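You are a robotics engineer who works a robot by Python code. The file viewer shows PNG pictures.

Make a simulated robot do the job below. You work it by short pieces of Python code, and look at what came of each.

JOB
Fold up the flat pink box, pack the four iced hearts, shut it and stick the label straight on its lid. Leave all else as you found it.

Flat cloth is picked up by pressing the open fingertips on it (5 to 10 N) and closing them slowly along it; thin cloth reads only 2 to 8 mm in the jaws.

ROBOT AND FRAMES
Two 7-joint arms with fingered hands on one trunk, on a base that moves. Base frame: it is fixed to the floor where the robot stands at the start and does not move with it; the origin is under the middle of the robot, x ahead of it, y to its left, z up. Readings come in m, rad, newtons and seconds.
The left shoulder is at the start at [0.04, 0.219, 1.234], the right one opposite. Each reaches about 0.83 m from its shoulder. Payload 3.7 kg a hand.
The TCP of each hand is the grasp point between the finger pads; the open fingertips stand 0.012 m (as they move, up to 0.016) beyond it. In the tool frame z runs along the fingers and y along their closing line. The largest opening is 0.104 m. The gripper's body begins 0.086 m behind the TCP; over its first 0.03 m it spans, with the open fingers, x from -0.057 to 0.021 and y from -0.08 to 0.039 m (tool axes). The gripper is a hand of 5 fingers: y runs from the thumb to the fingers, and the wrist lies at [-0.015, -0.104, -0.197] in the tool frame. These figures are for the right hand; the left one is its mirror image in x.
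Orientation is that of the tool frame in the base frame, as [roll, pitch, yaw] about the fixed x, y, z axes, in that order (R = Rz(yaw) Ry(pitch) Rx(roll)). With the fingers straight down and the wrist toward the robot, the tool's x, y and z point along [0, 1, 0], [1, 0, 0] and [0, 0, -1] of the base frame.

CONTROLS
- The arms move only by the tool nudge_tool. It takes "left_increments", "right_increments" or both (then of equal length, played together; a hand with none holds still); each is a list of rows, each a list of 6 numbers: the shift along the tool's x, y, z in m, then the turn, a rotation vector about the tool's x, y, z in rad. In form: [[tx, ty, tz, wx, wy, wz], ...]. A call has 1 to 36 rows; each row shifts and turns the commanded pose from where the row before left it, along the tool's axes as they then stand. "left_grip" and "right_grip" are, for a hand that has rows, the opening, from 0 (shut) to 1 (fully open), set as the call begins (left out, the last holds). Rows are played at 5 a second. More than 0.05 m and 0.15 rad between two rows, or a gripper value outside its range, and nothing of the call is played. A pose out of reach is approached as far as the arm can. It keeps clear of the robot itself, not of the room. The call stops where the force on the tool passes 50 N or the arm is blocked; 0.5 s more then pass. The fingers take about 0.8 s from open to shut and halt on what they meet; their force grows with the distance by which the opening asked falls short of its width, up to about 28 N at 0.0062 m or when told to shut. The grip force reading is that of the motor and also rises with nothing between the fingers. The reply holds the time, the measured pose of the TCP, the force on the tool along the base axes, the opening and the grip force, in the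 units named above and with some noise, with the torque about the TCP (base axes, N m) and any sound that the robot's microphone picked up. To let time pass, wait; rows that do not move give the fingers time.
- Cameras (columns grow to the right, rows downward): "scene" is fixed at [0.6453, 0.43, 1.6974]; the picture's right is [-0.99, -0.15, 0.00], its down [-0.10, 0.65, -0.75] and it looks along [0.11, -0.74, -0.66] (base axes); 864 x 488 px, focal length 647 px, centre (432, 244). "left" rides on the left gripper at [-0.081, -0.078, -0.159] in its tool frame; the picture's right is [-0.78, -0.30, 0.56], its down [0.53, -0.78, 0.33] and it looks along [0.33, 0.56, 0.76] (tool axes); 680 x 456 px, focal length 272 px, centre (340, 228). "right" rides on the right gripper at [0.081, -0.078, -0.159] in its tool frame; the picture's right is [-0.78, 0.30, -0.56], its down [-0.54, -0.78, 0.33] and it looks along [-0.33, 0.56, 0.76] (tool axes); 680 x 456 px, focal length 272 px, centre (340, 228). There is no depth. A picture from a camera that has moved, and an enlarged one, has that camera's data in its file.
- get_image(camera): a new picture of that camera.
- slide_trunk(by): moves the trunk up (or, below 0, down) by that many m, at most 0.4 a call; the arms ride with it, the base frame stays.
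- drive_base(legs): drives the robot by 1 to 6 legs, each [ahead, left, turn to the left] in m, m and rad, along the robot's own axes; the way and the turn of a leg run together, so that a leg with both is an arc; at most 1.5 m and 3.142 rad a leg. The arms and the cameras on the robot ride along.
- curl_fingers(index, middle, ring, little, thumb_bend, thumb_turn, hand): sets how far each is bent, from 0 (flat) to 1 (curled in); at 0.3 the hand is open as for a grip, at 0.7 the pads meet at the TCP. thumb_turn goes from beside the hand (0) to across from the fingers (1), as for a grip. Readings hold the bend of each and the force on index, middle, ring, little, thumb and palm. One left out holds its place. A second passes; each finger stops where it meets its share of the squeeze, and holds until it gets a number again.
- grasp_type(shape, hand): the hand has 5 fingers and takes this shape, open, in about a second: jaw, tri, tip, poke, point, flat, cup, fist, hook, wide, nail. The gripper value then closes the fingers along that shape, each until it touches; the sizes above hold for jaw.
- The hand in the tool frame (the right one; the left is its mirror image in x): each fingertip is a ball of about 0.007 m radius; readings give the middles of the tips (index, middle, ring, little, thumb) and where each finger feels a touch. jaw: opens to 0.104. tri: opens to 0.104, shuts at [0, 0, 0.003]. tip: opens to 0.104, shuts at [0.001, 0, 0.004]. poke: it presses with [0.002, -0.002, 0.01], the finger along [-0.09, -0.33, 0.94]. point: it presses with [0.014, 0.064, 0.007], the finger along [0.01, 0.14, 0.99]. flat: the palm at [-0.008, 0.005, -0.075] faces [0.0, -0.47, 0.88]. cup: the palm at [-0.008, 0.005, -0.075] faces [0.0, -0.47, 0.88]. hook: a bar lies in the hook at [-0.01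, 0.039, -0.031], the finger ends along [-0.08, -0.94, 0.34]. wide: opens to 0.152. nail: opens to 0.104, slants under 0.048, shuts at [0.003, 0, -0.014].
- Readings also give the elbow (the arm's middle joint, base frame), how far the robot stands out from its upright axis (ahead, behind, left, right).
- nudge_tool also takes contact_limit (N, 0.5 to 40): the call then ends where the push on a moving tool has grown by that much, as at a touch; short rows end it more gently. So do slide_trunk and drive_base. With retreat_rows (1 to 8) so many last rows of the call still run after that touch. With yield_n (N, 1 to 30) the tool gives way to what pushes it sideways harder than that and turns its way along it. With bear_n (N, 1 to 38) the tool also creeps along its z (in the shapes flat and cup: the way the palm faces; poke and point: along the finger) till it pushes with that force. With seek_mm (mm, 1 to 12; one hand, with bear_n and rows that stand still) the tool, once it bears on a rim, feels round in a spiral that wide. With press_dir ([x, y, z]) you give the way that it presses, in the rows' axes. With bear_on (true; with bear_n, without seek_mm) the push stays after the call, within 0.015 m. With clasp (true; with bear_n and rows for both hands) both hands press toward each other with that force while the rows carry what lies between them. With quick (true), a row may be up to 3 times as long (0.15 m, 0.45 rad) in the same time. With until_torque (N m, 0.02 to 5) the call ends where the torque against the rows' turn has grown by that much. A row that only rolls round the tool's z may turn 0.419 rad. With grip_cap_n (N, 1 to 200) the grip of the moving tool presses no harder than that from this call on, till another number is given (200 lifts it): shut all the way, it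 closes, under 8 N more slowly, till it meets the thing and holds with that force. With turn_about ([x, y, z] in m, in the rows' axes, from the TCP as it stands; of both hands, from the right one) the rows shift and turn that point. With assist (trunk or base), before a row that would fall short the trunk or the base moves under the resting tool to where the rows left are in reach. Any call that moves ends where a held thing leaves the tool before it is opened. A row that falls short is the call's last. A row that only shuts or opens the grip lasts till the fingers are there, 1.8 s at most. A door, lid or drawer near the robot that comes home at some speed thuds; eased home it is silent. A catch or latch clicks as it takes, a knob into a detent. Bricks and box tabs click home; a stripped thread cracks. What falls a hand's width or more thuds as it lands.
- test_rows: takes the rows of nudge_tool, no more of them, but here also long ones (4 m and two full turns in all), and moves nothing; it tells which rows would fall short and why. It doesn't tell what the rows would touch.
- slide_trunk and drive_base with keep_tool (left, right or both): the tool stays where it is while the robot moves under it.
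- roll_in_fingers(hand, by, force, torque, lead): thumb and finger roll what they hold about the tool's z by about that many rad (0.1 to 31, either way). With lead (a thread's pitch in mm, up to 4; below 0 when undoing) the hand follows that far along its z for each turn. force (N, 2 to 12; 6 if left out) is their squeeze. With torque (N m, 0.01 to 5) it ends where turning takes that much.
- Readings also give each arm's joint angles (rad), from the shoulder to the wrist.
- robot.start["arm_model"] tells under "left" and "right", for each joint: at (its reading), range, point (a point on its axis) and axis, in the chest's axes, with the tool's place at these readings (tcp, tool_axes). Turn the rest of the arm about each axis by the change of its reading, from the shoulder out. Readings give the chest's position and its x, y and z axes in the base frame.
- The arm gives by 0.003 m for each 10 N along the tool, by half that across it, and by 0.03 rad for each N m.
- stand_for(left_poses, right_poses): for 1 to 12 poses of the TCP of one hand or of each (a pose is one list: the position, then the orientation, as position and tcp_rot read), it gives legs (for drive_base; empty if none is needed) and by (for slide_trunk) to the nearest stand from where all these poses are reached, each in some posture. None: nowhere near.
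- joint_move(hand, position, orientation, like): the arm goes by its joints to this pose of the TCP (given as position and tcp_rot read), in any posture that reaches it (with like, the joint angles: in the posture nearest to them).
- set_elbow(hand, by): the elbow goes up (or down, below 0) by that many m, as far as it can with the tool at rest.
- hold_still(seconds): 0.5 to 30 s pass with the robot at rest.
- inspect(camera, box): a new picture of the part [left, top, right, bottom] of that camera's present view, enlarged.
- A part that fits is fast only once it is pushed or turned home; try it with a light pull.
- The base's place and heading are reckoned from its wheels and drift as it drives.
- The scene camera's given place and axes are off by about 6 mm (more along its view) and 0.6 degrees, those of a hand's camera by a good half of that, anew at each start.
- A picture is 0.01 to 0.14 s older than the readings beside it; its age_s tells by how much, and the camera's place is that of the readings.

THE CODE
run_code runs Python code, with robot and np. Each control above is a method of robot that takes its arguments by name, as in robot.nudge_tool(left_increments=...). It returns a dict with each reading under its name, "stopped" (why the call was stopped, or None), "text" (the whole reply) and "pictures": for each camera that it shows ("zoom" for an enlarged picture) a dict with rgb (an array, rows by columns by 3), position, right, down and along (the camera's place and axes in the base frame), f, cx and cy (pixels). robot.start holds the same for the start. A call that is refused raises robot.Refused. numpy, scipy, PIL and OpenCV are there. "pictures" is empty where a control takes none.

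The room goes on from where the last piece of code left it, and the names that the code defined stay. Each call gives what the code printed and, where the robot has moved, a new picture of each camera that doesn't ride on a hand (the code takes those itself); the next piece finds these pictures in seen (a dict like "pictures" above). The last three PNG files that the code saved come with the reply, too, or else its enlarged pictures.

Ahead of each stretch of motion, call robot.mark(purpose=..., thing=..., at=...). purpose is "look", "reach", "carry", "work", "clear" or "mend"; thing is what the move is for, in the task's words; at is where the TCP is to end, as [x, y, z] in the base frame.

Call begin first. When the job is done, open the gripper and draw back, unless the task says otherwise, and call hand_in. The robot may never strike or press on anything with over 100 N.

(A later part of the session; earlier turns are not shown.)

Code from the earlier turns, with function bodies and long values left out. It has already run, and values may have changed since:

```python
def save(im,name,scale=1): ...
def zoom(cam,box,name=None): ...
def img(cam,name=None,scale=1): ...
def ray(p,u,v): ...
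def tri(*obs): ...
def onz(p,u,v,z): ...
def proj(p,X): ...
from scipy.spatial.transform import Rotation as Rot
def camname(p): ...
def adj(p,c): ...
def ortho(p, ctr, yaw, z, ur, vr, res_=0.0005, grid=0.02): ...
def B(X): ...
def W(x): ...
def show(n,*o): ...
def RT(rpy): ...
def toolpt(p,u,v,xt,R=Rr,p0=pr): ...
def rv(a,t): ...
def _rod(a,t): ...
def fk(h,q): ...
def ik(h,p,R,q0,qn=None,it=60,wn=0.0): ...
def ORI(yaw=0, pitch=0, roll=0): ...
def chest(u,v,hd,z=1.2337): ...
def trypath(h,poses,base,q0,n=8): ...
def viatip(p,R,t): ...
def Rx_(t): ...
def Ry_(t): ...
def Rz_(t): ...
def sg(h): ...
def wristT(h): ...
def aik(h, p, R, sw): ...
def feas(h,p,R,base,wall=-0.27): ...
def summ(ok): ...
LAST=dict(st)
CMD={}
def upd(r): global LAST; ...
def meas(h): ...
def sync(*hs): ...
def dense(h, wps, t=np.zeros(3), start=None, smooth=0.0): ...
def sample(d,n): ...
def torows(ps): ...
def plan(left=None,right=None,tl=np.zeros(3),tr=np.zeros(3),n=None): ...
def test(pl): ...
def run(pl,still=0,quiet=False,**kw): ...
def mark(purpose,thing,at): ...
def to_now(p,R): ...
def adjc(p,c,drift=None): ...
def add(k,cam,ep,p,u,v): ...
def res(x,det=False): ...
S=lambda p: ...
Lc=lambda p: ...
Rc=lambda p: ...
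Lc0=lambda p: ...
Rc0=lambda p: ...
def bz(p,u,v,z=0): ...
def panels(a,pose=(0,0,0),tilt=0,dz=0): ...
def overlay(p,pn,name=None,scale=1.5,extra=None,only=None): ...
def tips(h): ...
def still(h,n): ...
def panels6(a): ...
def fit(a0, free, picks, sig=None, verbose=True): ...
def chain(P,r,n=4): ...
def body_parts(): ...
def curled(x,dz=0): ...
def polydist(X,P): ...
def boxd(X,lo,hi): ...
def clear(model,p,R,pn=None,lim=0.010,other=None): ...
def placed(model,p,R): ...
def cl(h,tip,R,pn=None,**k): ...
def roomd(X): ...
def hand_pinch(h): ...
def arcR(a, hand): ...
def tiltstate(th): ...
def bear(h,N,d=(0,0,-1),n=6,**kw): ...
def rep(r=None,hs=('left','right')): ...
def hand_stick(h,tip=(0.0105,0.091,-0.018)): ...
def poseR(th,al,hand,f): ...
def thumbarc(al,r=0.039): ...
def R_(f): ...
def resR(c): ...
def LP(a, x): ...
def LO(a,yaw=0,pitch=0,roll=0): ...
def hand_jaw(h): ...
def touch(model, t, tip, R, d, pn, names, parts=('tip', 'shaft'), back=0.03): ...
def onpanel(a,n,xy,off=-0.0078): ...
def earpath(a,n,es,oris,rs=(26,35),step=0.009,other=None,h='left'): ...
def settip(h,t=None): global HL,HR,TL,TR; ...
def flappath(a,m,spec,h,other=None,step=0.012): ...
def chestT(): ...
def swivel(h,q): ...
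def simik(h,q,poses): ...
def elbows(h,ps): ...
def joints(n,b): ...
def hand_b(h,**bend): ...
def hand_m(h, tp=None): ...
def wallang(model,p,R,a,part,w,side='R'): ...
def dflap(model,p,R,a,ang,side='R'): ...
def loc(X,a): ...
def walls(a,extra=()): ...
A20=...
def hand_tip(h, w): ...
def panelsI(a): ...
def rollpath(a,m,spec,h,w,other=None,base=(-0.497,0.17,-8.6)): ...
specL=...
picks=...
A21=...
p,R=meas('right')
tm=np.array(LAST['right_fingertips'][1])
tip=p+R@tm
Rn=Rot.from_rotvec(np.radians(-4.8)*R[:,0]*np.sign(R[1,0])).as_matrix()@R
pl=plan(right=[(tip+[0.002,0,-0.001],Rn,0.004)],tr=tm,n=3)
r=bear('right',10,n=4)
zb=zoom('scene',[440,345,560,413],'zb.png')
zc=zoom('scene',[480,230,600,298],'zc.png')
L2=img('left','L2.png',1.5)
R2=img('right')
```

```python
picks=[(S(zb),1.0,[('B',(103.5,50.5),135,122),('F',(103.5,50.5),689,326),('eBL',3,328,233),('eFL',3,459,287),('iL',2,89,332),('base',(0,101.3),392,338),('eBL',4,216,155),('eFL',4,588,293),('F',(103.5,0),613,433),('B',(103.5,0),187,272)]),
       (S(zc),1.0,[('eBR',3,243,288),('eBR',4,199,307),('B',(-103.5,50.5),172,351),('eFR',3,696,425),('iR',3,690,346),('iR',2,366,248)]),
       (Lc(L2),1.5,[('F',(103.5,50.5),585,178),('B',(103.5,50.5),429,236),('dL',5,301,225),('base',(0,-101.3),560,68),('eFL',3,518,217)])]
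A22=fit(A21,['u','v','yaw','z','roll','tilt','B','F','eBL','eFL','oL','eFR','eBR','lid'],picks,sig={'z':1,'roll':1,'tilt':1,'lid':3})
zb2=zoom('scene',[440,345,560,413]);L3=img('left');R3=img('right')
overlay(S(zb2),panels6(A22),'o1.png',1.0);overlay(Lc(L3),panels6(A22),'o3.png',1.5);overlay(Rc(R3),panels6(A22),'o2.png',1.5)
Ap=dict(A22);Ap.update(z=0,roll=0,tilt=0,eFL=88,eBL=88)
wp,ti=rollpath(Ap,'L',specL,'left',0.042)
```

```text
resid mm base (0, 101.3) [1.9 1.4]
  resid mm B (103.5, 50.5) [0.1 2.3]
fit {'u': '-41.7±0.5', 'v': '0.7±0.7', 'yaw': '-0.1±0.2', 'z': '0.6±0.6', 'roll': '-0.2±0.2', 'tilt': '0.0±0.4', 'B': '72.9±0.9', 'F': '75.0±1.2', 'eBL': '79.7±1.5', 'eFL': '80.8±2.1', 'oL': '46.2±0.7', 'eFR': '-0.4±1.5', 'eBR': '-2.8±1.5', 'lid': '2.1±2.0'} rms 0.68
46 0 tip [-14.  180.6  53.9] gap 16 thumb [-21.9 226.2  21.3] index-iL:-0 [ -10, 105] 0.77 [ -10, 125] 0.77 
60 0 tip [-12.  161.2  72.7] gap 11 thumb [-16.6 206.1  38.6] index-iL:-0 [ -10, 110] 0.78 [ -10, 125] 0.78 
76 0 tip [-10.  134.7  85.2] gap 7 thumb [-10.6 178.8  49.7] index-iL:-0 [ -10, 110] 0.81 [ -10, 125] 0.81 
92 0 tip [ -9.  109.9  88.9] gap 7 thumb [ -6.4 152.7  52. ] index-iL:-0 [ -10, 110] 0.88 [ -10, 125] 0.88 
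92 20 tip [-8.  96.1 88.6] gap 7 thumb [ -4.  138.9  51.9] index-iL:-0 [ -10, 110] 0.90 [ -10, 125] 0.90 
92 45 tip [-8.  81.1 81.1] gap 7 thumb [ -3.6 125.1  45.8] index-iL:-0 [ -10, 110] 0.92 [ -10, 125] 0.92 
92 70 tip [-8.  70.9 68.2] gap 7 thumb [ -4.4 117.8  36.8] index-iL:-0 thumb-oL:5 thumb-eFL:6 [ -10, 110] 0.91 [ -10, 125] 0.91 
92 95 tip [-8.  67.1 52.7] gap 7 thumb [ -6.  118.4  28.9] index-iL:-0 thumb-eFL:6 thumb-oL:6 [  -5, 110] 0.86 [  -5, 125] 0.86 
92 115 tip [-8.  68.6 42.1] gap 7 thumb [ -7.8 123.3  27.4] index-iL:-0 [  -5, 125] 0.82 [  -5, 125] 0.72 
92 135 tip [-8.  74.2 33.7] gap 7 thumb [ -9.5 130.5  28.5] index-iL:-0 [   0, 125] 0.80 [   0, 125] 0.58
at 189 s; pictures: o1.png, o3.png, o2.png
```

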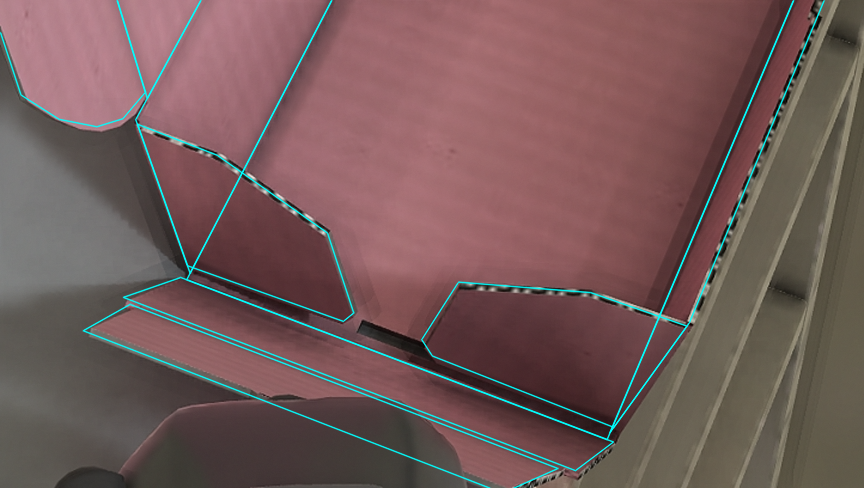

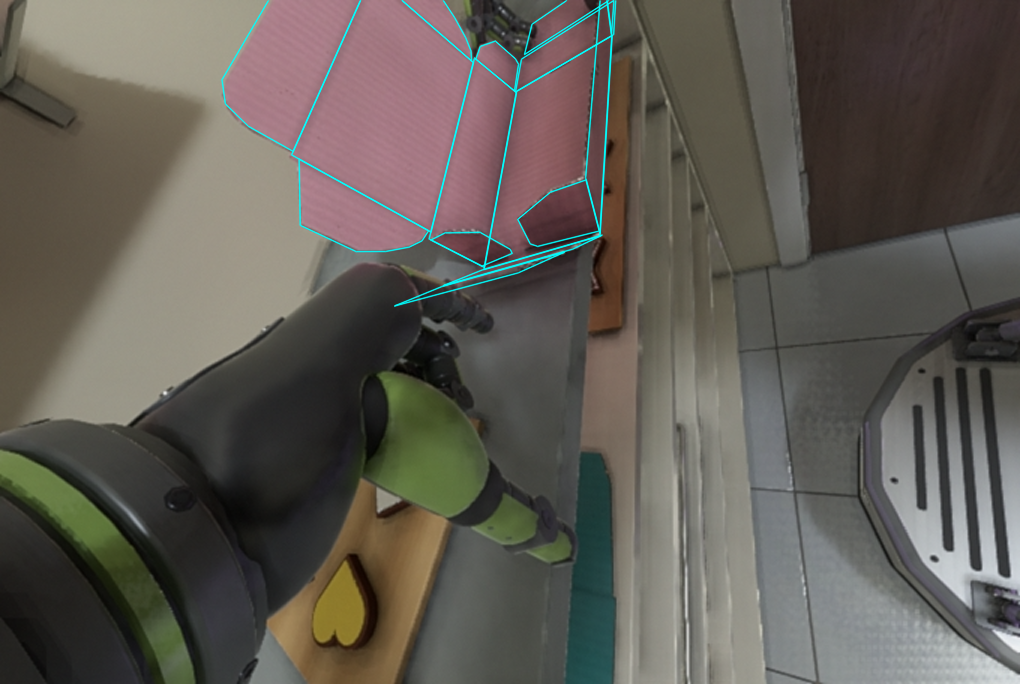

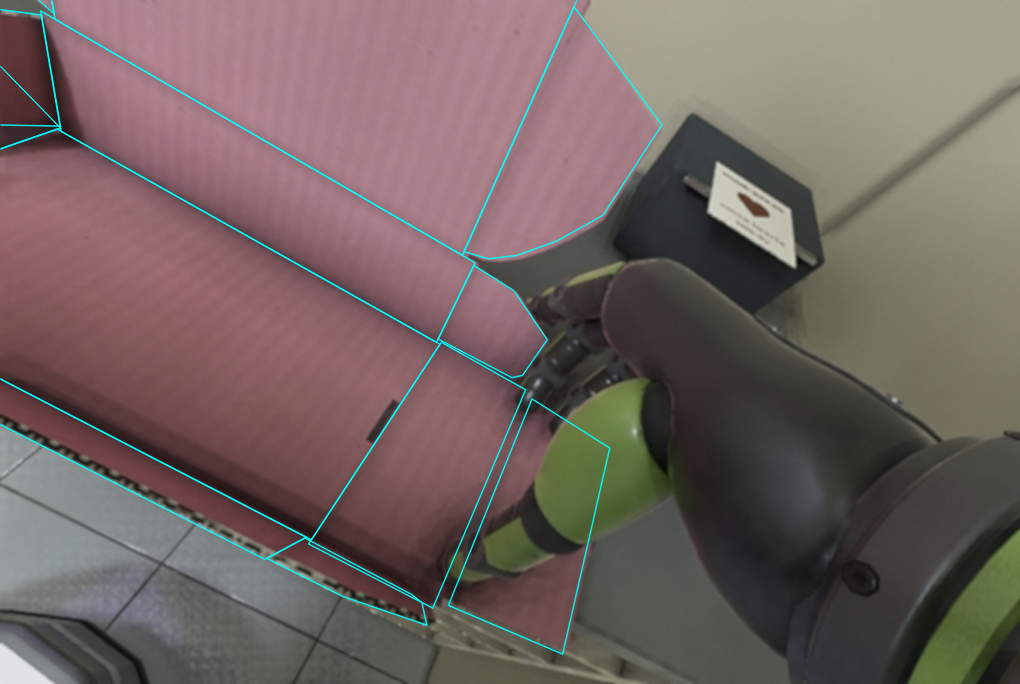

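```python
mark('work','back wall of the box (stand it upright)',meas('right')[0])
r=upd(robot.curl_fingers(hand='right',index=0.41))
print(LAST['right_bend'],LAST['right_finger forces'],r.get('right_touch'))
r=bear('right',11,n=4)
print(LAST['right_fingertips'],loc(tips('right'),A22))
zb=zoom('scene',[440,345,560,413],'zb.png');zc=zoom('scene',[480,230,600,298],'zc.png');L2=img('left','L2.png',1.5);R2=img('right')
```

```text
[0.37, 0.63, 0.68, 0.9, 0.34, 1.0] [0.5, 2.0, 2.1, 0.0, 6.1, 0.1] [[0.0091, 0.0432, -0.0151], [-0.0131, 0.0136, 0.0126], [-0.0329, 0.0077, 0.0056], None, [-0.0122, -0.0644, 0.0066]]
{'left_mean force': [0.0, -0.05, 0.12], 'right_mean force': [-0.16, 2.19, 11.11], 'right_still pressing with': 11, 'right_touch': [[0.0094, 0.0426, -0.0152], [-0.0133, 0.0136, 0.0121], [-0.0333, 0.0077, 0.0065], None, [-0.0126, -0.0637, 0.0059]]}
right tcp [-0.0197 -0.1503  0.0139] err [0. 0. 0.] 0.000 F [ 0.4  2.1 10.1] M [-0.14  0.39 -0.17] w 0.0948 ff [0.4, 2.1, 2.4, 0.0, 6.5, 0.1]
    q [0.265, 0.538, -0.18, 1.6, 0.862, -1.052, -0.03] elbow [-0.424 -0.225  0.15 ] index [  29.3 -138.7   15. ] [0.0063, 0.0498, 0.0046]
[0.37, 0.63, 0.68, 0.9, 0.35, 1.0] [0.0063, 0.0498, 0.0046] [[ 0.0293 -0.1387  0.015 ]
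 [-0.0025 -0.1562  0.0091]
 [-0.0063 -0.178   0.0094]]
[[0.0063, 0.0498, 0.0046], [-0.0087, 0.0162, 0.004], [-0.0292, 0.0105, -0.0023], [-0.0322, -0.0151, -0.0489], [-0.0075, -0.0596, 0.0003]] [[  71.4 -139.2   15. ]
 [  39.6 -156.8    9.1]
 [  35.8 -178.7    9.4]
 [   8.2 -196.2   51.4]
 [ -36.  -163.4    6.9]]
at 196 s; pictures: scene, zb.png, zc.png, L2.png
```

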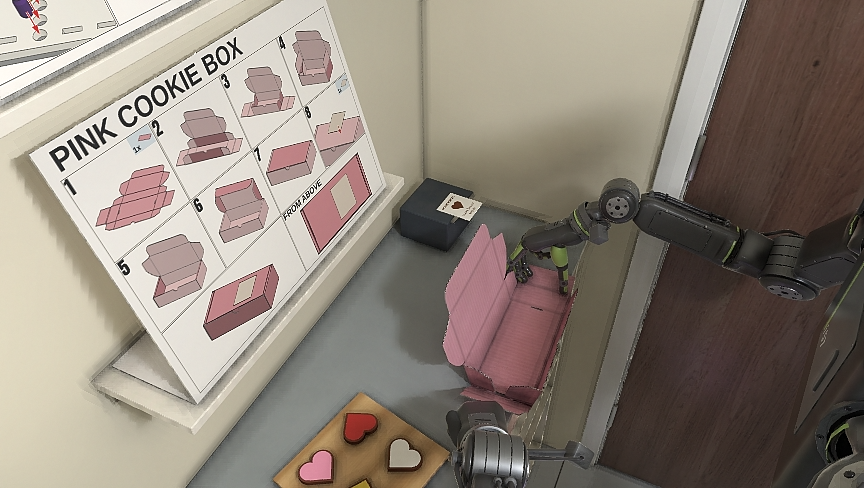

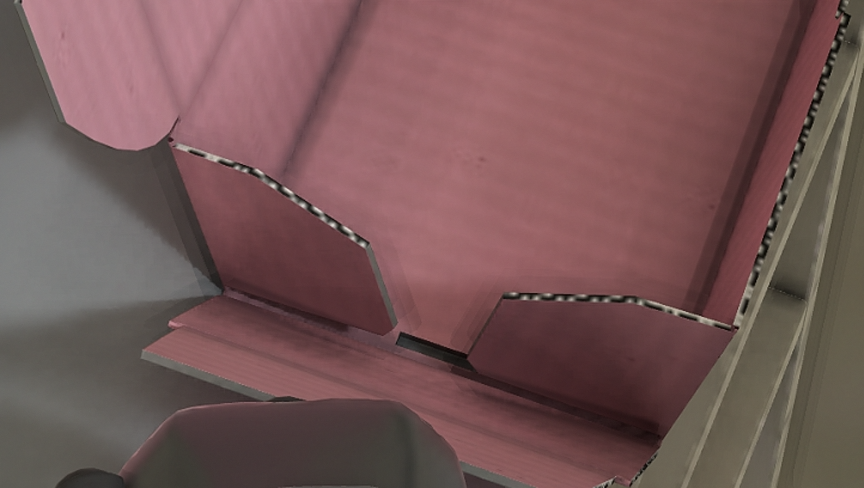

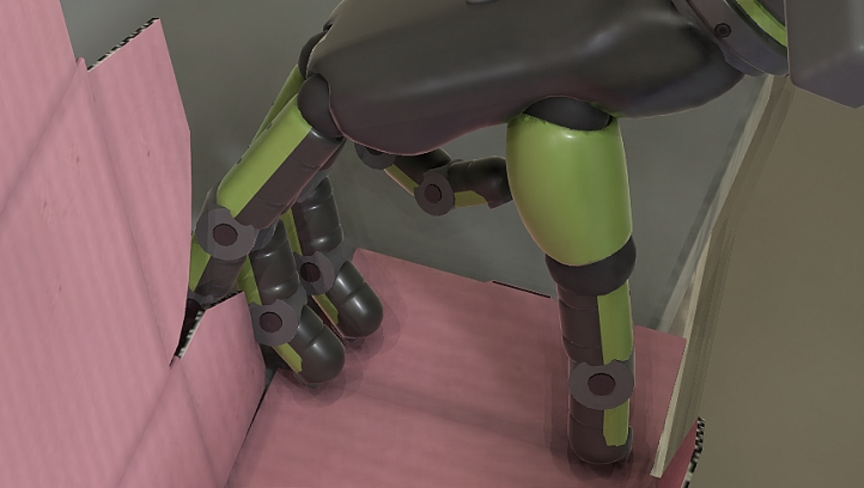

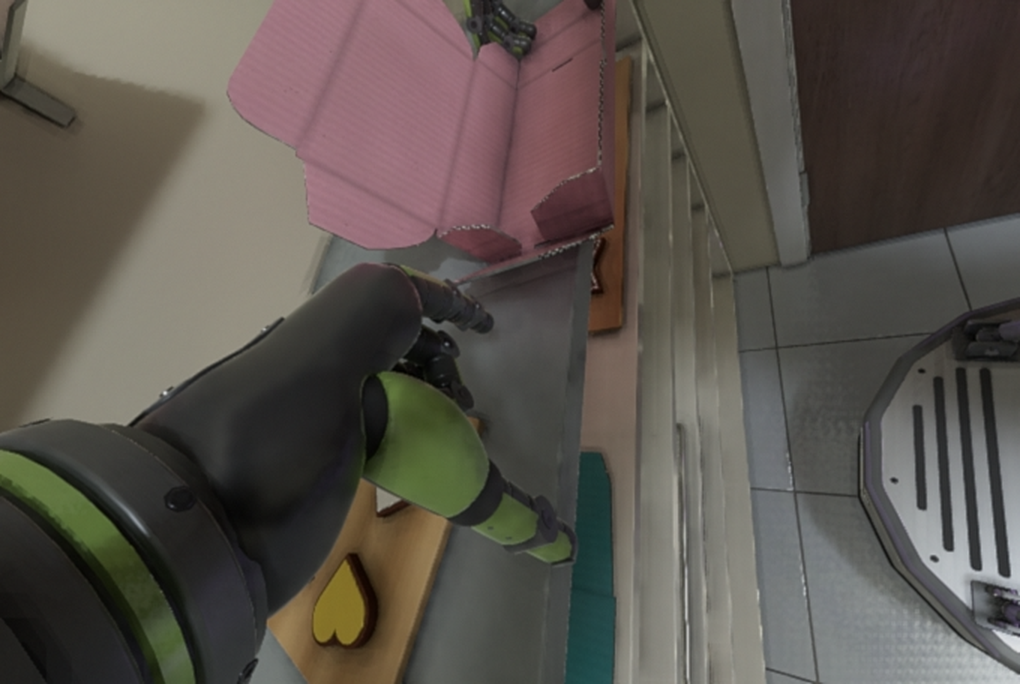

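```python
picks=[(S(zb),1.0,[('B',(103.5,50.5),171,141),('F',(103.5,50.5),735,330),('eBL',3,369,245),('eFL',3,503,296),('iL',2,141,354),('base',(0,101.3),433,351),('eBL',4,254,172),('eFL',4,635,300),('F',(103.5,0),660,438),('B',(103.5,0),224,289)]),
       (S(zc),1.0,[('eBR',3,243,291),('eBR',4,202,312),('B',(-103.5,50.5),176,359),('eFR',3,700,418),('iR',3,685,338),('iR',2,357,248)]),
       (Lc(L2),1.5,[('F',(103.5,50.5),599,168),('B',(103.5,50.5),437,234),('dL',5,309,223),('base',(0,-101.3),563,65),('eFL',3,532,211)])]
A23=fit(A22,['u','v','yaw','z','roll','tilt','B','F','eBL','eFL','oL','eFR','eBR','lid'],picks,sig={'z':1,'roll':1,'tilt':1,'lid':3})
zb2=zoom('scene',[440,345,560,413]);L3=img('left');R3=img('right')
overlay(S(zb2),panels6(A23),'o1.png',1.0);overlay(Lc(L3),panels6(A23),'o3.png',1.5)
print(loc(tips('right'),A23))
```

```text
resid mm base (0, 101.3) [1.7 1.3]
  resid mm F (103.5, 50.5) [ 2.1 -1.2]
fit {'u': '-47.5±0.5', 'v': '0.6±0.8', 'yaw': '2.0±0.2', 'z': '1.2±0.7', 'roll': '-0.2±0.2', 'tilt': '-0.1±0.4', 'B': '72.2±0.9', 'F': '75.7±1.2', 'eBL': '80.3±1.6', 'eFL': '81.1±1.6', 'oL': '46.5±0.7', 'eFR': '-0.8±1.5', 'eBR': '-1.8±1.5', 'lid': '1.8±1.6'} rms 0.64
[[  72.  -141.8   15. ]
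 [  39.6 -158.2    9.1]
 [  35.1 -179.9    9.4]
 [   6.9 -196.5   51.4]
 [ -36.1 -162.1    6.9]]
at 199 s; pictures: o1.png, o3.png
```

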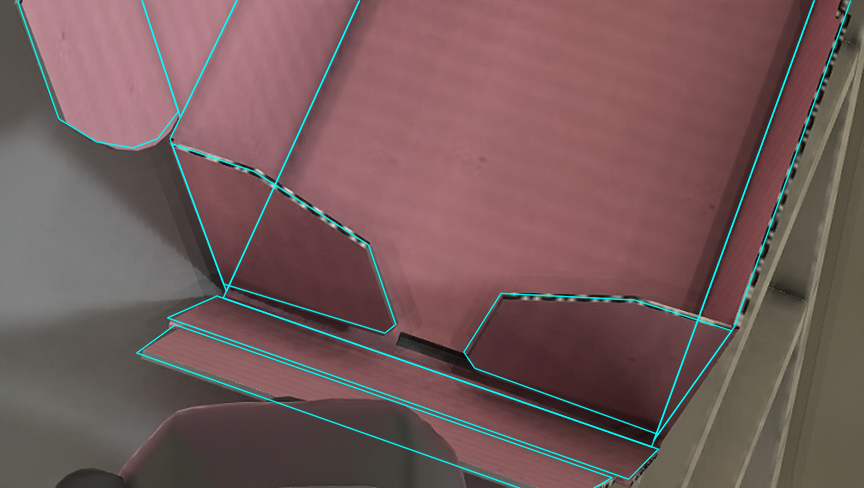

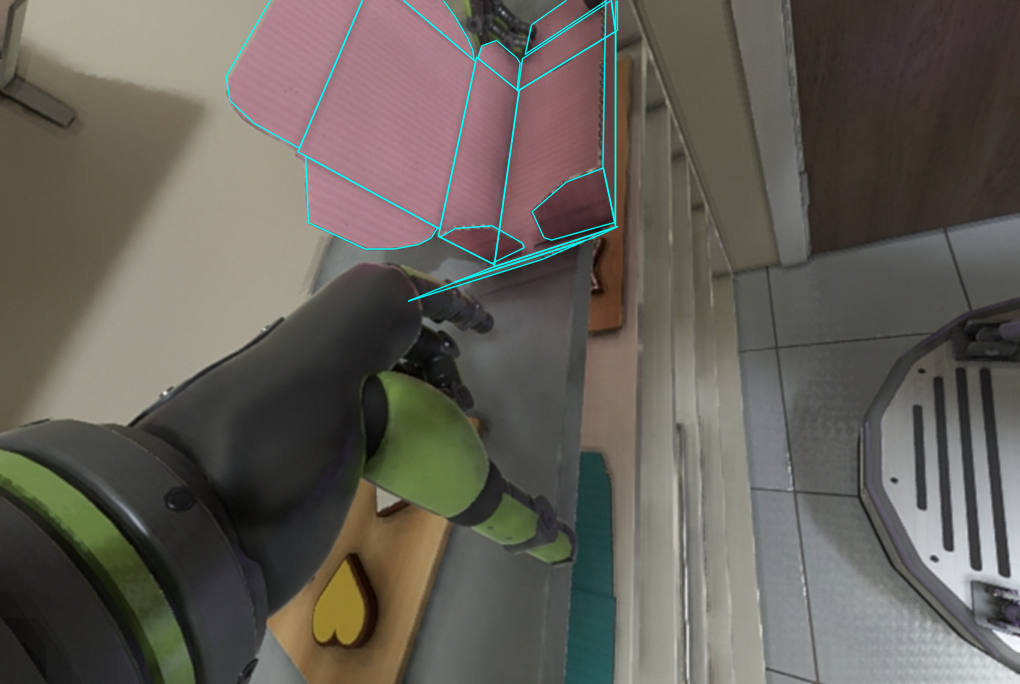

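```python
Ap=dict(A23);Ap.update(z=0,roll=0,tilt=0,eFL=88,eBL=88)
spec1=[(44,0,-12,36,(-78,36,5),0.02),(60,0,-10,37,(-81,38,6),0.014),(76,0,-9,38,(-84,40,8),0.014),(92,0,-8,38,(-86,42,9),0.012),(93,20,-6,37,(-87,42,10),0.007),(93,45,-4,35,(-87,40,10),0.007)]
wp,ti=rollpath(Ap,'L',spec1,'left',0.042)
wp[0]=(wp[0][0]+[0,0.004,-0.002],wp[0][1],0.02)
pl=plan(left=wp,tl=ti);t=test(pl)
mark('work','left side wall of the box (raise it and fold its spine)',pl['left'][-1][0])
if 'every row' in t['text']:
    r=run(pl,still=2,left_grip=0.042/0.104)
    print(LAST['left_fingertips'],r.get('left_touch'),r.get('left_mean force'),LAST['right_finger forces'])
    print(loc(tips('left'),A23))
zb=zoom('scene',[440,330,580,410],'zb.png');L2=img('left','L2.png',1.5);R2=img('right','R2.png',1.5)
```

```text
44 0 tip [-12.  182.8  50.9] gap 16 thumb [-18.3 228.6  18.3] index-iL:-0 [ -10, 105] 0.74 [ -10, 125] 0.74 
60 0 tip [-10.  161.3  73.8] gap 11 thumb [-13.  206.3  39.7] index-iL:-0 [ -10, 105] 0.74 [ -10, 125] 0.74 
76 0 tip [ -9.  135.4  88.1] gap 7 thumb [ -8.1 179.5  52.6] index-iL:-0 [ -10, 105] 0.77 [ -10, 125] 0.77 
92 0 tip [ -8.  109.7  92.9] gap 7 thumb [ -4.6 152.5  56. ] index-iL:-0 [ -10, 105] 0.82 [ -10, 125] 0.82 
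93 20 tip [-6.  93.4 91.2] gap 7 thumb [ -1.2 136.1  54.5] index-iL:-0 [ -10, 105] 0.85 [ -10, 125] 0.85 
93 45 tip [-4.  78.1 82. ] gap 7 thumb [  0.4 122.2  46.7] index-iL:-0 [  -5, 105] 0.87 [  -5, 125] 0.87 
rows 17 TEST: every row is in reach
left fingertips at the last pose, as now bent (base frame): [[0.604, -0.241, 0.924], [0.629, -0.166, 0.923], [0.646, -0.161, 0.93], [0.657, -0.159, 0.937], [0.634, -0.156, 0.85]]
extra {'left_mean force': [0.29, 0.51, 1.12], 'left_touch': [[-0.0028, 0.0309, 0.0131], None, None, None, None], 'right_mean force': [-0.36, 1.91, 11.12], 'right_still pressing with': 11, 'right_touch': [[0.0091, 0.0428, -0.0152], [-0.0127, 0.0134, 0.0115], [-0.0324, 0.0082, 0.0063], None, [-0.0139, -0.0642, 0.0061]]}
left tcp [-0.0518  0.1036  0.0666] err [ 1.3  1.3 -0.6] 0.007 F [-0.3  0.7  0.3] M [-0.07 -0.04  0.  ] w 0.0437 ff [1.2, 0.0, 0.0, 0.0, 0.0, 0.1]
    q [0.599, 0.66, -1.056, 1.637, 2.166, -0.489, -1.585] elbow [-0.246  0.538  0.2  ] index [-53.6  80.2  81.9] [-0.001, 0.0279, 0.0029]
[[-0.001, 0.0279, 0.0029], [0.0084, -0.0044, -0.0466], [0.0247, -0.0076, -0.0566], [0.0367, -0.0082, -0.0625], [0.0, -0.0289, 0.003]] [[-0.0028, 0.0309, 0.0131], None, None, None, None] [0.29, 0.51, 1.12] [0.4, 2.0, 2.4, 0.0, 6.9, 0.0]
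[[ -3.4  79.8  81.9]
 [  0.3 136.6 100.3]
 [ 15.  146.2 108.6]
 [ 25.9 151.  114.7]
 [  1.8 123.4  46. ]]
at 206 s; pictures: scene, zb.png, L2.png, R2.png
```

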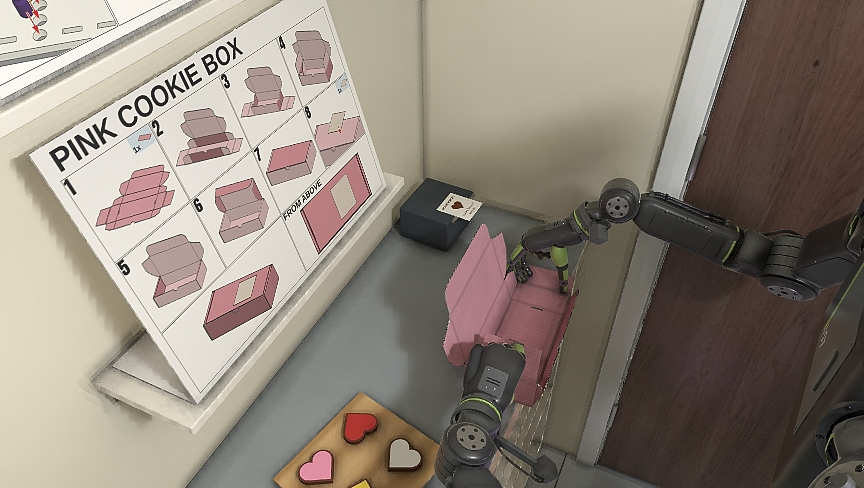

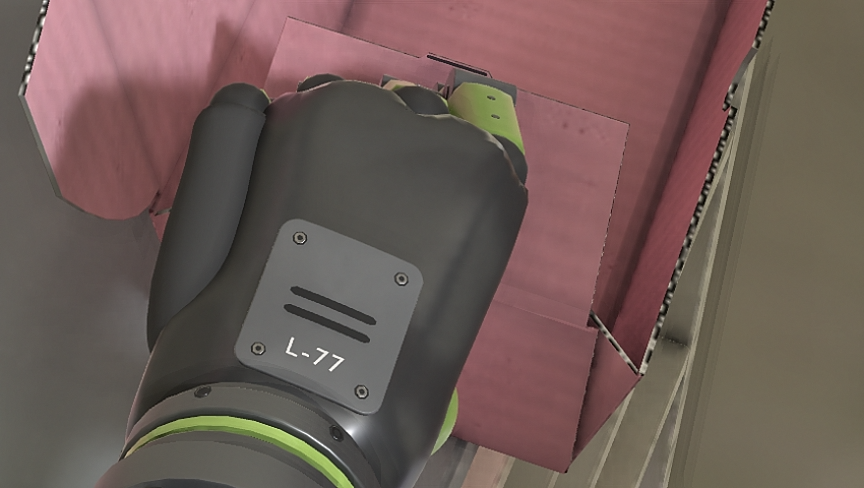

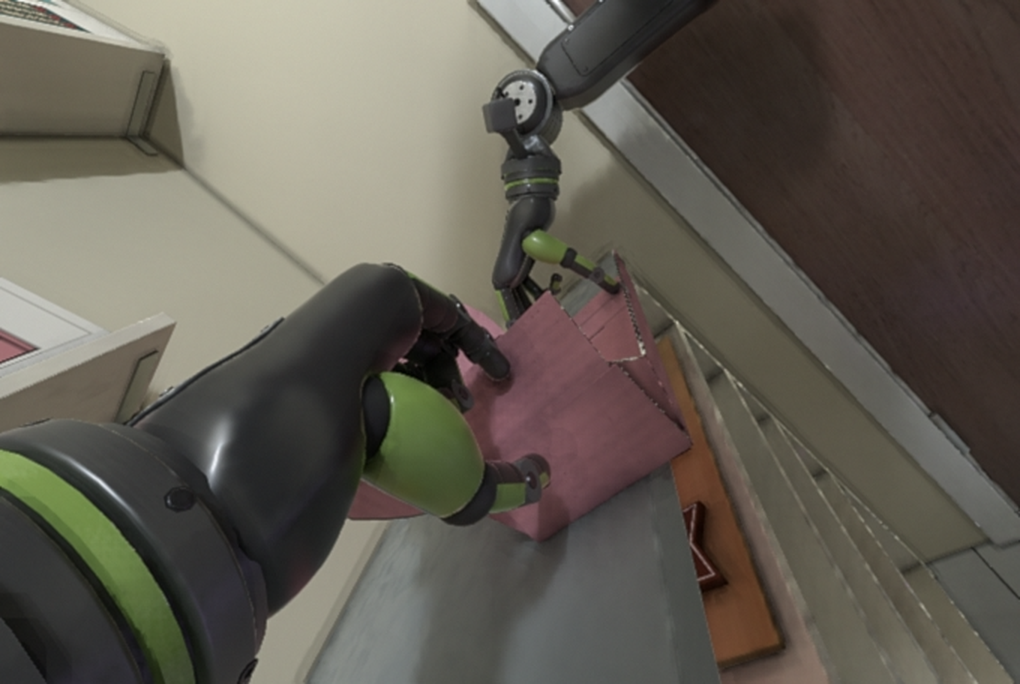

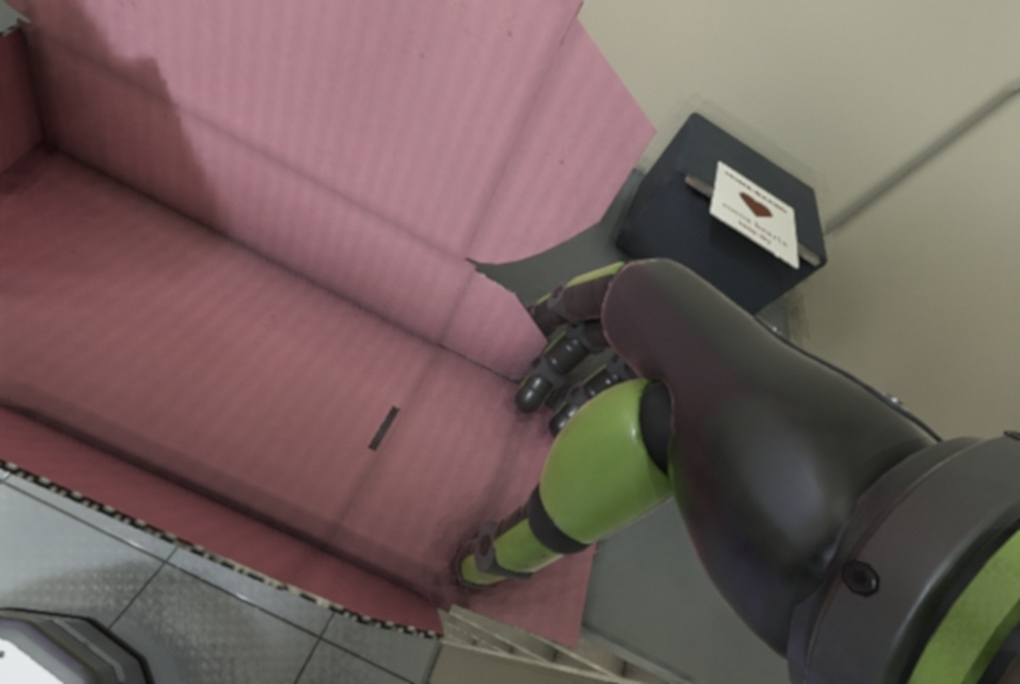

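```python
zl=zoom('left',[320,160,500,320],'zl.png')
picks=[(S(zb),1.0,[('iL',3,628,123),('iL',2,288,17),('oL',3,598,330),('oL',0,567,471),('F',(103.5,50.5),640,376),('dL',5,22,95),('B',(103.5,50.5),152,214)]),
       (Lc(L2),1.5,[('iL',3,550,291),('oL',3,611,366),('oL',0,691,443),('F',(103.5,50.5),640,358),('oL',1,537,541)]),
       (Rc(R2),1.5,[('base',(0,-101.3),384,429),('B',(-103.5,50.5),476,266),('dR',5,655,129),('B',(103.5,50.5),24,22),('B',(103.5,0),49,146),('eFR',3,437,636)])]
a0=dict(A23);a0.update(oL=100,iL=30,eFL=125,eBL=125)
A24=fit(a0,['u','v','yaw','z','roll','B','F','oL','iL','lid'],picks,sig={'z':2,'roll':2,'tilt':1,'lid':3})
overlay(S(zb),panels6(A24),'o1.png',1.0);overlay(Lc(zl),panels6(A24),'o3.png',1.5)
```

```text
resid mm F (103.5, 50.5) [-2.  -1.6]
  resid mm B (103.5, 50.5) [-1.1 -1.7]
  resid mm oL 3 [ 3.7 -0.6]
  resid mm oL 0 [2.1 0.1]
  resid mm F (103.5, 50.5) [ 1.9 -0.8]
fit {'u': '-46.7±0.5', 'v': '-2.2±0.5', 'yaw': '2.0±0.2', 'z': '-1.0±0.6', 'roll': '-0.5±0.3', 'B': '71.8±1.1', 'F': '73.9±1.7', 'oL': '100.1±1.4', 'iL': '31.6±3.3', 'lid': '2.8±1.7'} rms 1.06
at 206 s; pictures: zl.png, o1.png, o3.png
```

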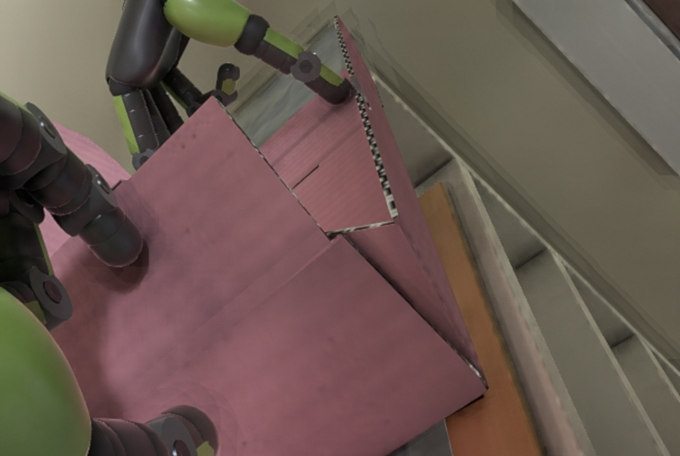

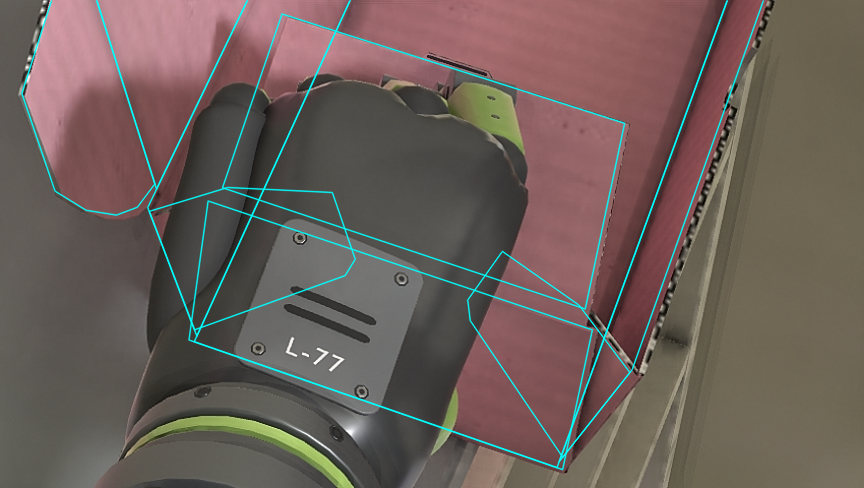

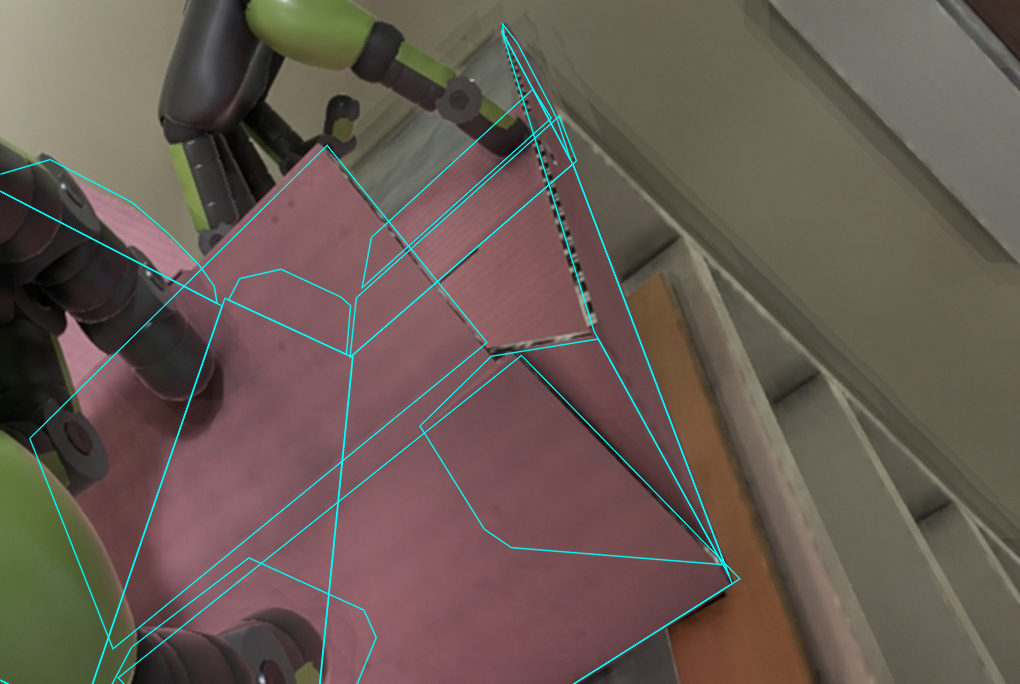

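```python
tiL=np.array(LAST['left_fingertips'][0]);cur=CMD['left'][0]+CMD['left'][1]@tiL;print(loc(cur,A24))
mark('work','left inner wall of the box (fold it on)',CMD['left'][0]+[0,0,-0.008])
pl=plan(left=[(LP(A24,(-3,80.5,74)),LO(A24,-87,37,10),0.004)],tl=tiL)
r=run(pl,still=2);print(r.get('left_mean force'),r.get('left_touch'),loc(tips('left'),A24)[[0,4]])
zb=zoom('scene',[440,330,580,410],'zb.png');zl=zoom('left',[320,160,500,320],'zl.png');R2=img('right')
def hand_w(h,w):
    b=np.interp(w,[0,0.104,0.152],[0.7,0.3,0.1]);m=hand_b(h,index=b,middle=b,ring=b,little=b,thumb=b);return m,m['index'][-1,:3].copy(),m['thumb'][-1,:3].copy()
Au=dict(A24);Au.update(z=0,roll=0,tilt=0,oL=90,iL=60,eFL=90,eBL=90)
for yw,ro,vv,zz in ((-10,30,-125,40),(-10,35,-124,40),(-6,30,-128,38)):
    m,ti,tt=hand_w('right',0.106);R=LO(Au,yw,0,ro);tip=LP(Au,(56,vv,zz));p=tip-R@ti
    b=dict(Au);b.update(B=87,F=87,eBR=12,eFR=2)
    print(yw,ro,'tcp',loc(p,Au),'thumb',loc(p+R@tt,Au),clear(m,p,R,panels6(b),0.008));elbows('right',plan(right=[(p,R)])['right'])
```

```text
[-5.4 81.3 82.5]
extra {'left_mean force': [0.27, 0.47, 1.12], 'left_touch': [[-0.0032, 0.0287, 0.0115], None, None, None, None], 'right_mean force': [-0.43, 1.7, 11.31], 'right_still pressing with': 11, 'right_touch': [[0.0084, 0.0436, -0.0151], [-0.0133, 0.0142, 0.0117], [-0.0328, 0.0078, 0.0057], None, [-0.0128, -0.0647, 0.0061]]}
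left tcp [-0.0512  0.1029  0.0602] err [-0.2  0.5  0.3] 0.008 F [0.1 0.4 2.4] M [-0.08  0.03  0.  ] w 0.043 ff [1.4, 0.1, 0.1, 0.0, 0.0, 0.0]
    q [0.653, 0.672, -1.129, 1.644, 2.101, -0.443, -1.491] elbow [-0.235  0.539  0.208] index [-51.2  78.8  72.8] [0.0001, 0.0268, 0.0042]
[0.27, 0.47, 1.12] [[-0.0032, 0.0287, 0.0115], None, None, None, None] [[ -1.8  81.2  72.8]
 [  1.3 126.6  40.7]]
-10 30 tcp [  -4.3 -121.    38.9] thumb [ -64.1 -109.2   36.7] index-eBR:-3 thumb-eFR:-0 ring-eBR:0 middle-eBR:1 thumb-F:5 index-dR:5
right elbow v min -0.222 max -0.208, wrist v min -0.226; last q [ 0.14  0.49 -0.06  1.75  0.88 -1.12  0.28] swivel 28
-10 35 tcp [  -4.3 -119.9   38.3] thumb [ -64.  -107.9   36.3] index-eBR:-3 ring-eBR:-1 thumb-eFR:-0 middle-eBR:1 thumb-F:4 index-dR:7
right elbow v min -0.222 max -0.207, wrist v min -0.232; last q [ 0.13  0.49 -0.03  1.71  0.98 -1.09  0.24] swivel 27
-6 30 tcp [  -4.4 -128.2   36.9] thumb [ -64.9 -120.6   34.7] index-eBR:-2 thumb-eFR:0 middle-eBR:3 ring-eBR:4
right elbow v min -0.222 max -0.217, wrist v min -0.234; last q [ 0.17  0.52 -0.06  1.69  0.97 -1.13  0.18] swivel 29
at 207 s; pictures: scene, zb.png, zl.png
```

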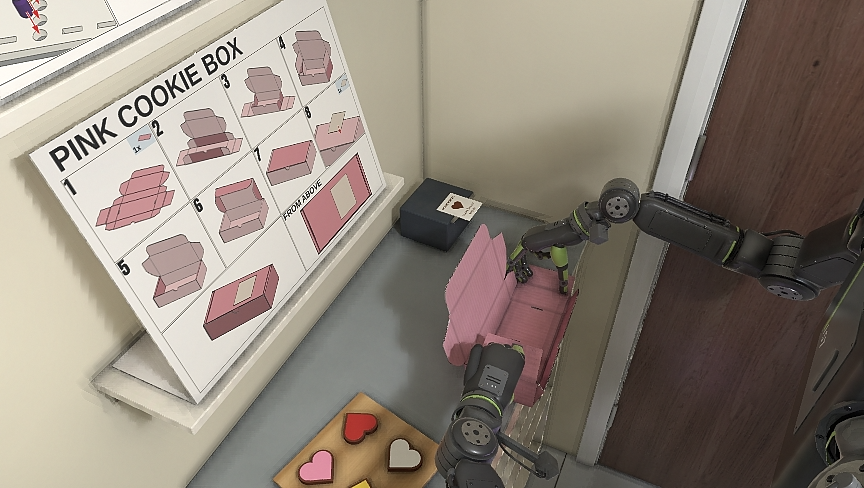

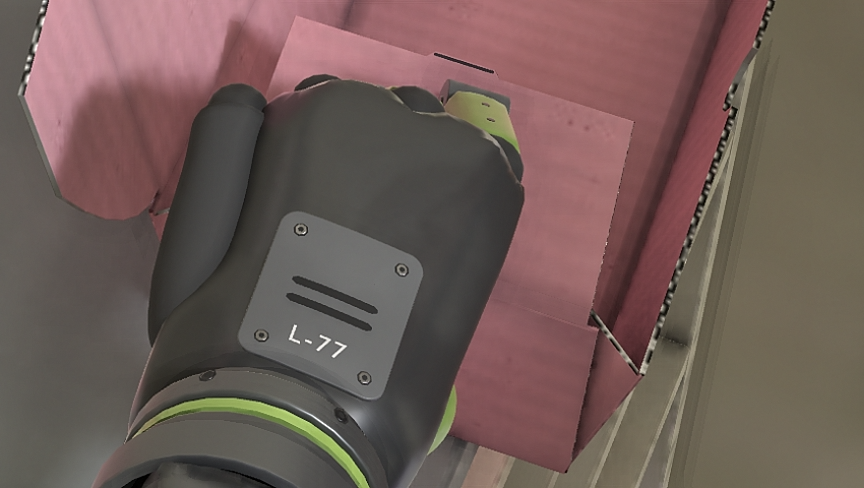

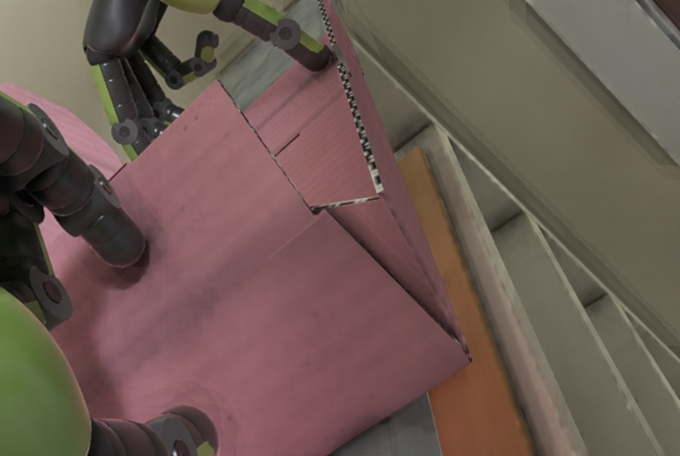

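```python
pl=plan(left=[(LP(A24,(-3,82,65)),LO(A24,-87,35,10),0.004)],tl=tiL)
r=run(pl,still=2);print(r.get('left_mean force'),r.get('left_touch'),loc(tips('left'),A24)[[0,4]])
zb=zoom('scene',[440,330,580,410],'zb.png');zl=zoom('left',[320,160,500,320],'zl.png');R2=img('right')
HM=hand_m('right');print(loc(meas('right')[0],A24))
Au=dict(A24);Au.update(z=0,roll=0,tilt=0,oL=95,iL=60,eFL=100,eBL=100);pnu=panels6(Au)
Rs=LO(Au,-9,0,31)
wpR=[(LP(Au,(24,-158,22)),None,0.006),(LP(Au,(12,-172,42)),LO(Au,-5,2,24),0.014),(LP(Au,(2,-174,48)),LO(Au,-7,0,28),0.014)]
plR=plan(right=wpR)
for p,R in plR['right']: print(loc(p,Au),clear(HM,p,R,pnu,0.006))
p,R=plR['right'][-1]
for w in (0.06,0.104,0.152):
    m,ti,tt=hand_w('right',w);print(w,clear(m,p,R,pnu,0.012),loc(p+R@ti,Au),loc(p+R@tt,Au))
m,ti,tt=hand_w('right',0.152)
for vv in (-160,-145,-130,-123):
    p=LP(Au,(0,vv+5,31));print(vv,clear(m,p,Rs,pnu,0.012),loc(p+Rs@ti,Au),loc(p+Rs@tt,Au))
```

```text
extra {'left_mean force': [-0.54, 0.01, 1.92], 'left_touch': [[-0.0033, 0.0311, 0.0112], None, None, None, None], 'right_mean force': [-0.37, 1.89, 11.44], 'right_still pressing with': 11, 'right_touch': [[0.0093, 0.0433, -0.0161], [-0.0133, 0.0139, 0.0124], [-0.0334, 0.0081, 0.0054], None, [-0.0126, -0.064, 0.0049]]}
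left tcp [-0.0496  0.1055  0.0509] err [ 1.6  1.2 -0.9] 0.005 F [-1.   0.1  1.9] M [-0.07 -0.02 -0.05] w 0.0435 ff [1.9, 0.1, 0.1, 0.0, 0.0, 0.1]
    q [0.681, 0.679, -1.175, 1.646, 2.054, -0.417, -1.438] elbow [-0.229  0.537  0.216] index [-49.9  78.7  63.8] [-0.0004, 0.0294, 0.0044]
[-0.54, 0.01, 1.92] [[-0.0033, 0.0311, 0.0112], None, None, None, None] [[ -0.5  81.   63.8]
 [  2.8 130.   32.2]]
[  21.9 -149.    13.9]
[  21.9 -148.9   13.9] index-eBR:-6 thumb-iR:-0 thumb-oR:0 thumb-table:1 middle-oR:2 ring-iR:2 middle-iR:4 middle-table:4 ring-table:4 middle-eBR:4
[  22.8 -153.    17.6] index-eBR:-3 thumb-iR:3 thumb-table:5 thumb-oR:5 middle-iR:6
[  23.8 -157.1   21.2] index-eBR:0
[  20.6 -162.    27.7] index-eBR:1
[  16.3 -167.    34.9] index-eBR:5
[  11.9 -172.    42. ] 
[   2. -174.   48.] 
0.06  [  39.6 -171.7   47.8] [ -35.5 -168.    45.4]
0.104  [  61.4 -174.5   48.2] [ -57.4 -165.3   45.4]
0.152  [  86.7 -181.4   64.8] [ -79.8 -167.7   55.1]
-160 thumb-eFR:11 [  84.3 -166.2   47.9] [ -81.6 -146.2   37.9]
-145 thumb-eFR:6 [  84.3 -151.2   47.9] [ -81.6 -131.2   37.9]
-130 thumb-eFR:1 index-dR:8 [  84.3 -136.2   47.9] [ -81.6 -116.2   37.9]
-123 thumb-eFR:1 index-dR:3 thumb-F:7 index-eBR:9 [  84.3 -129.2   47.9] [ -81.6 -109.2   37.9]
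at 209 s; pictures: scene, zb.png, zl.png
```

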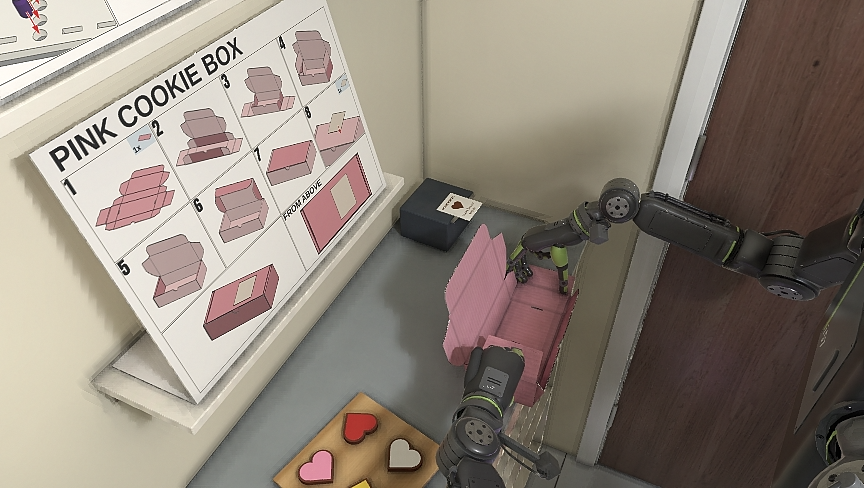

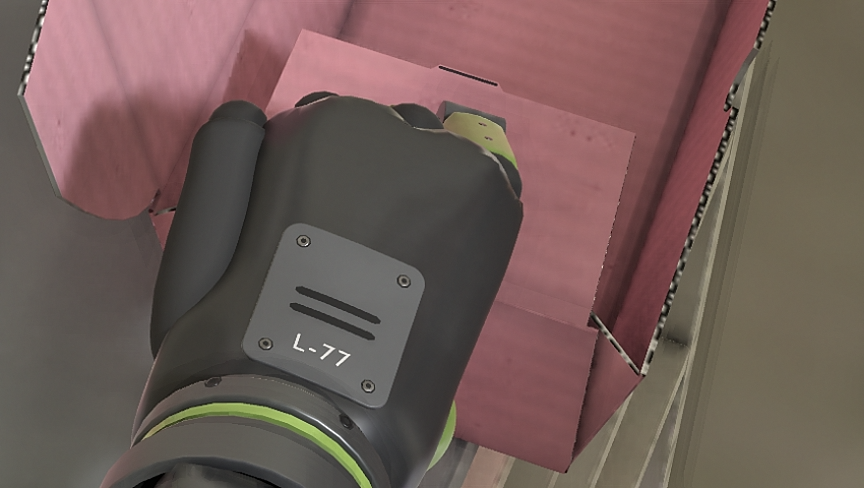

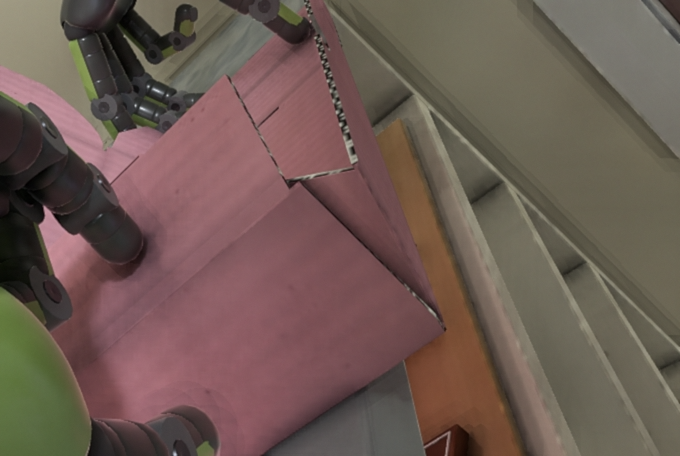

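```python
mark('reach','front and back walls of the box (straddle them at the right end)',LP(Au,(-3,-121,33)))
t=test(plR)
r=run(plR);print(r.get('left_mean force'))
r=upd(robot.grasp_type(hand='right',shape='wide'));rep(r);print(LAST['right_fingertips'],LAST['right_bend']);print(loc(tips('right'),A24))
za=zoom('scene',[400,220,620,460],'za.png');zl=zoom('left',[320,160,500,320],'zl.png');R2=img('right','R2.png',1.5)
```

```text
rows 6 TEST: every row is in reach
right fingertips at the last pose, as now bent (base frame): [[0.601, -0.48, 0.864], [0.565, -0.48, 0.857], [0.552, -0.497, 0.852], [0.52, -0.511, 0.893], [0.495, -0.452, 0.86]]
extra {'left_touch': [[-0.0012, 0.0298, 0.0122], None, None, None, None], 'stopped in row 4 (right hand)': 'the held thing left the tool; the commanded pose is now the measured one'}
STOPPED: stopped in row 4 (right hand): the held thing left the tool; the commanded pose is now the measured one
right tcp [-0.0171 -0.1579  0.0152] err [0. 0. 0.] 0.000 F [ 0.2 -0.6 -0.2] M [0.01 0.01 0.03] w 0.0916 ff [0.1, 0.0, 0.1, 0.1, 0.0, 0.0]
    q [0.271, 0.552, -0.171, 1.593, 0.885, -1.059, -0.044] elbow [-0.42  -0.229  0.154] index [  27.3 -146.9   16.1] [0.006, 0.0452, 0.0042]
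None
left tcp [-0.0492  0.1044  0.0511] err [ 2.   0.1 -0.7] 0.006 F [1.  0.1 1.8] M [-0.05  0.    0.04] w 0.042 ff [1.8, 0.1, 0.0, 0.1, 0.0, 0.1]
    q [0.682, 0.681, -1.178, 1.651, 2.051, -0.412, -1.433] elbow [-0.229  0.537  0.216] index [-49.   78.6  63.5] [0.0002, 0.0283, 0.0043]
right tcp [-0.0172 -0.1592  0.0166] err [-0.1 -1.3  1.4] 0.005 F [-0.2 -0.1  1.1] M [ 0.02 -0.01 -0.04] w 0.1492 ff [0.0, 0.0, 0.1, 0.0, 0.0, 0.0]
    q [0.269, 0.553, -0.171, 1.592, 0.888, -1.058, -0.045] elbow [-0.42  -0.229  0.154] index [  62.1 -150.1   38.2] [0.006, 0.0813, -0.0143]
[[0.006, 0.0813, -0.0143], [-0.0113, 0.0783, -0.0095], [-0.0285, 0.0782, -0.0135], [-0.0458, 0.071, -0.0301], [-0.0015, -0.0834, -0.0138]] [0.15, 0.19, 0.17, 0.11, 0.0, 1.0]
[[ 103.7 -151.5   38.2]
 [ 102.3 -167.    28.8]
 [ 103.2 -184.6   28.1]
 [  96.3 -206.1   38.9]
 [ -59.7 -167.5   23. ]]
at 211 s; pictures: scene, za.png, zl.png, R2.png
```

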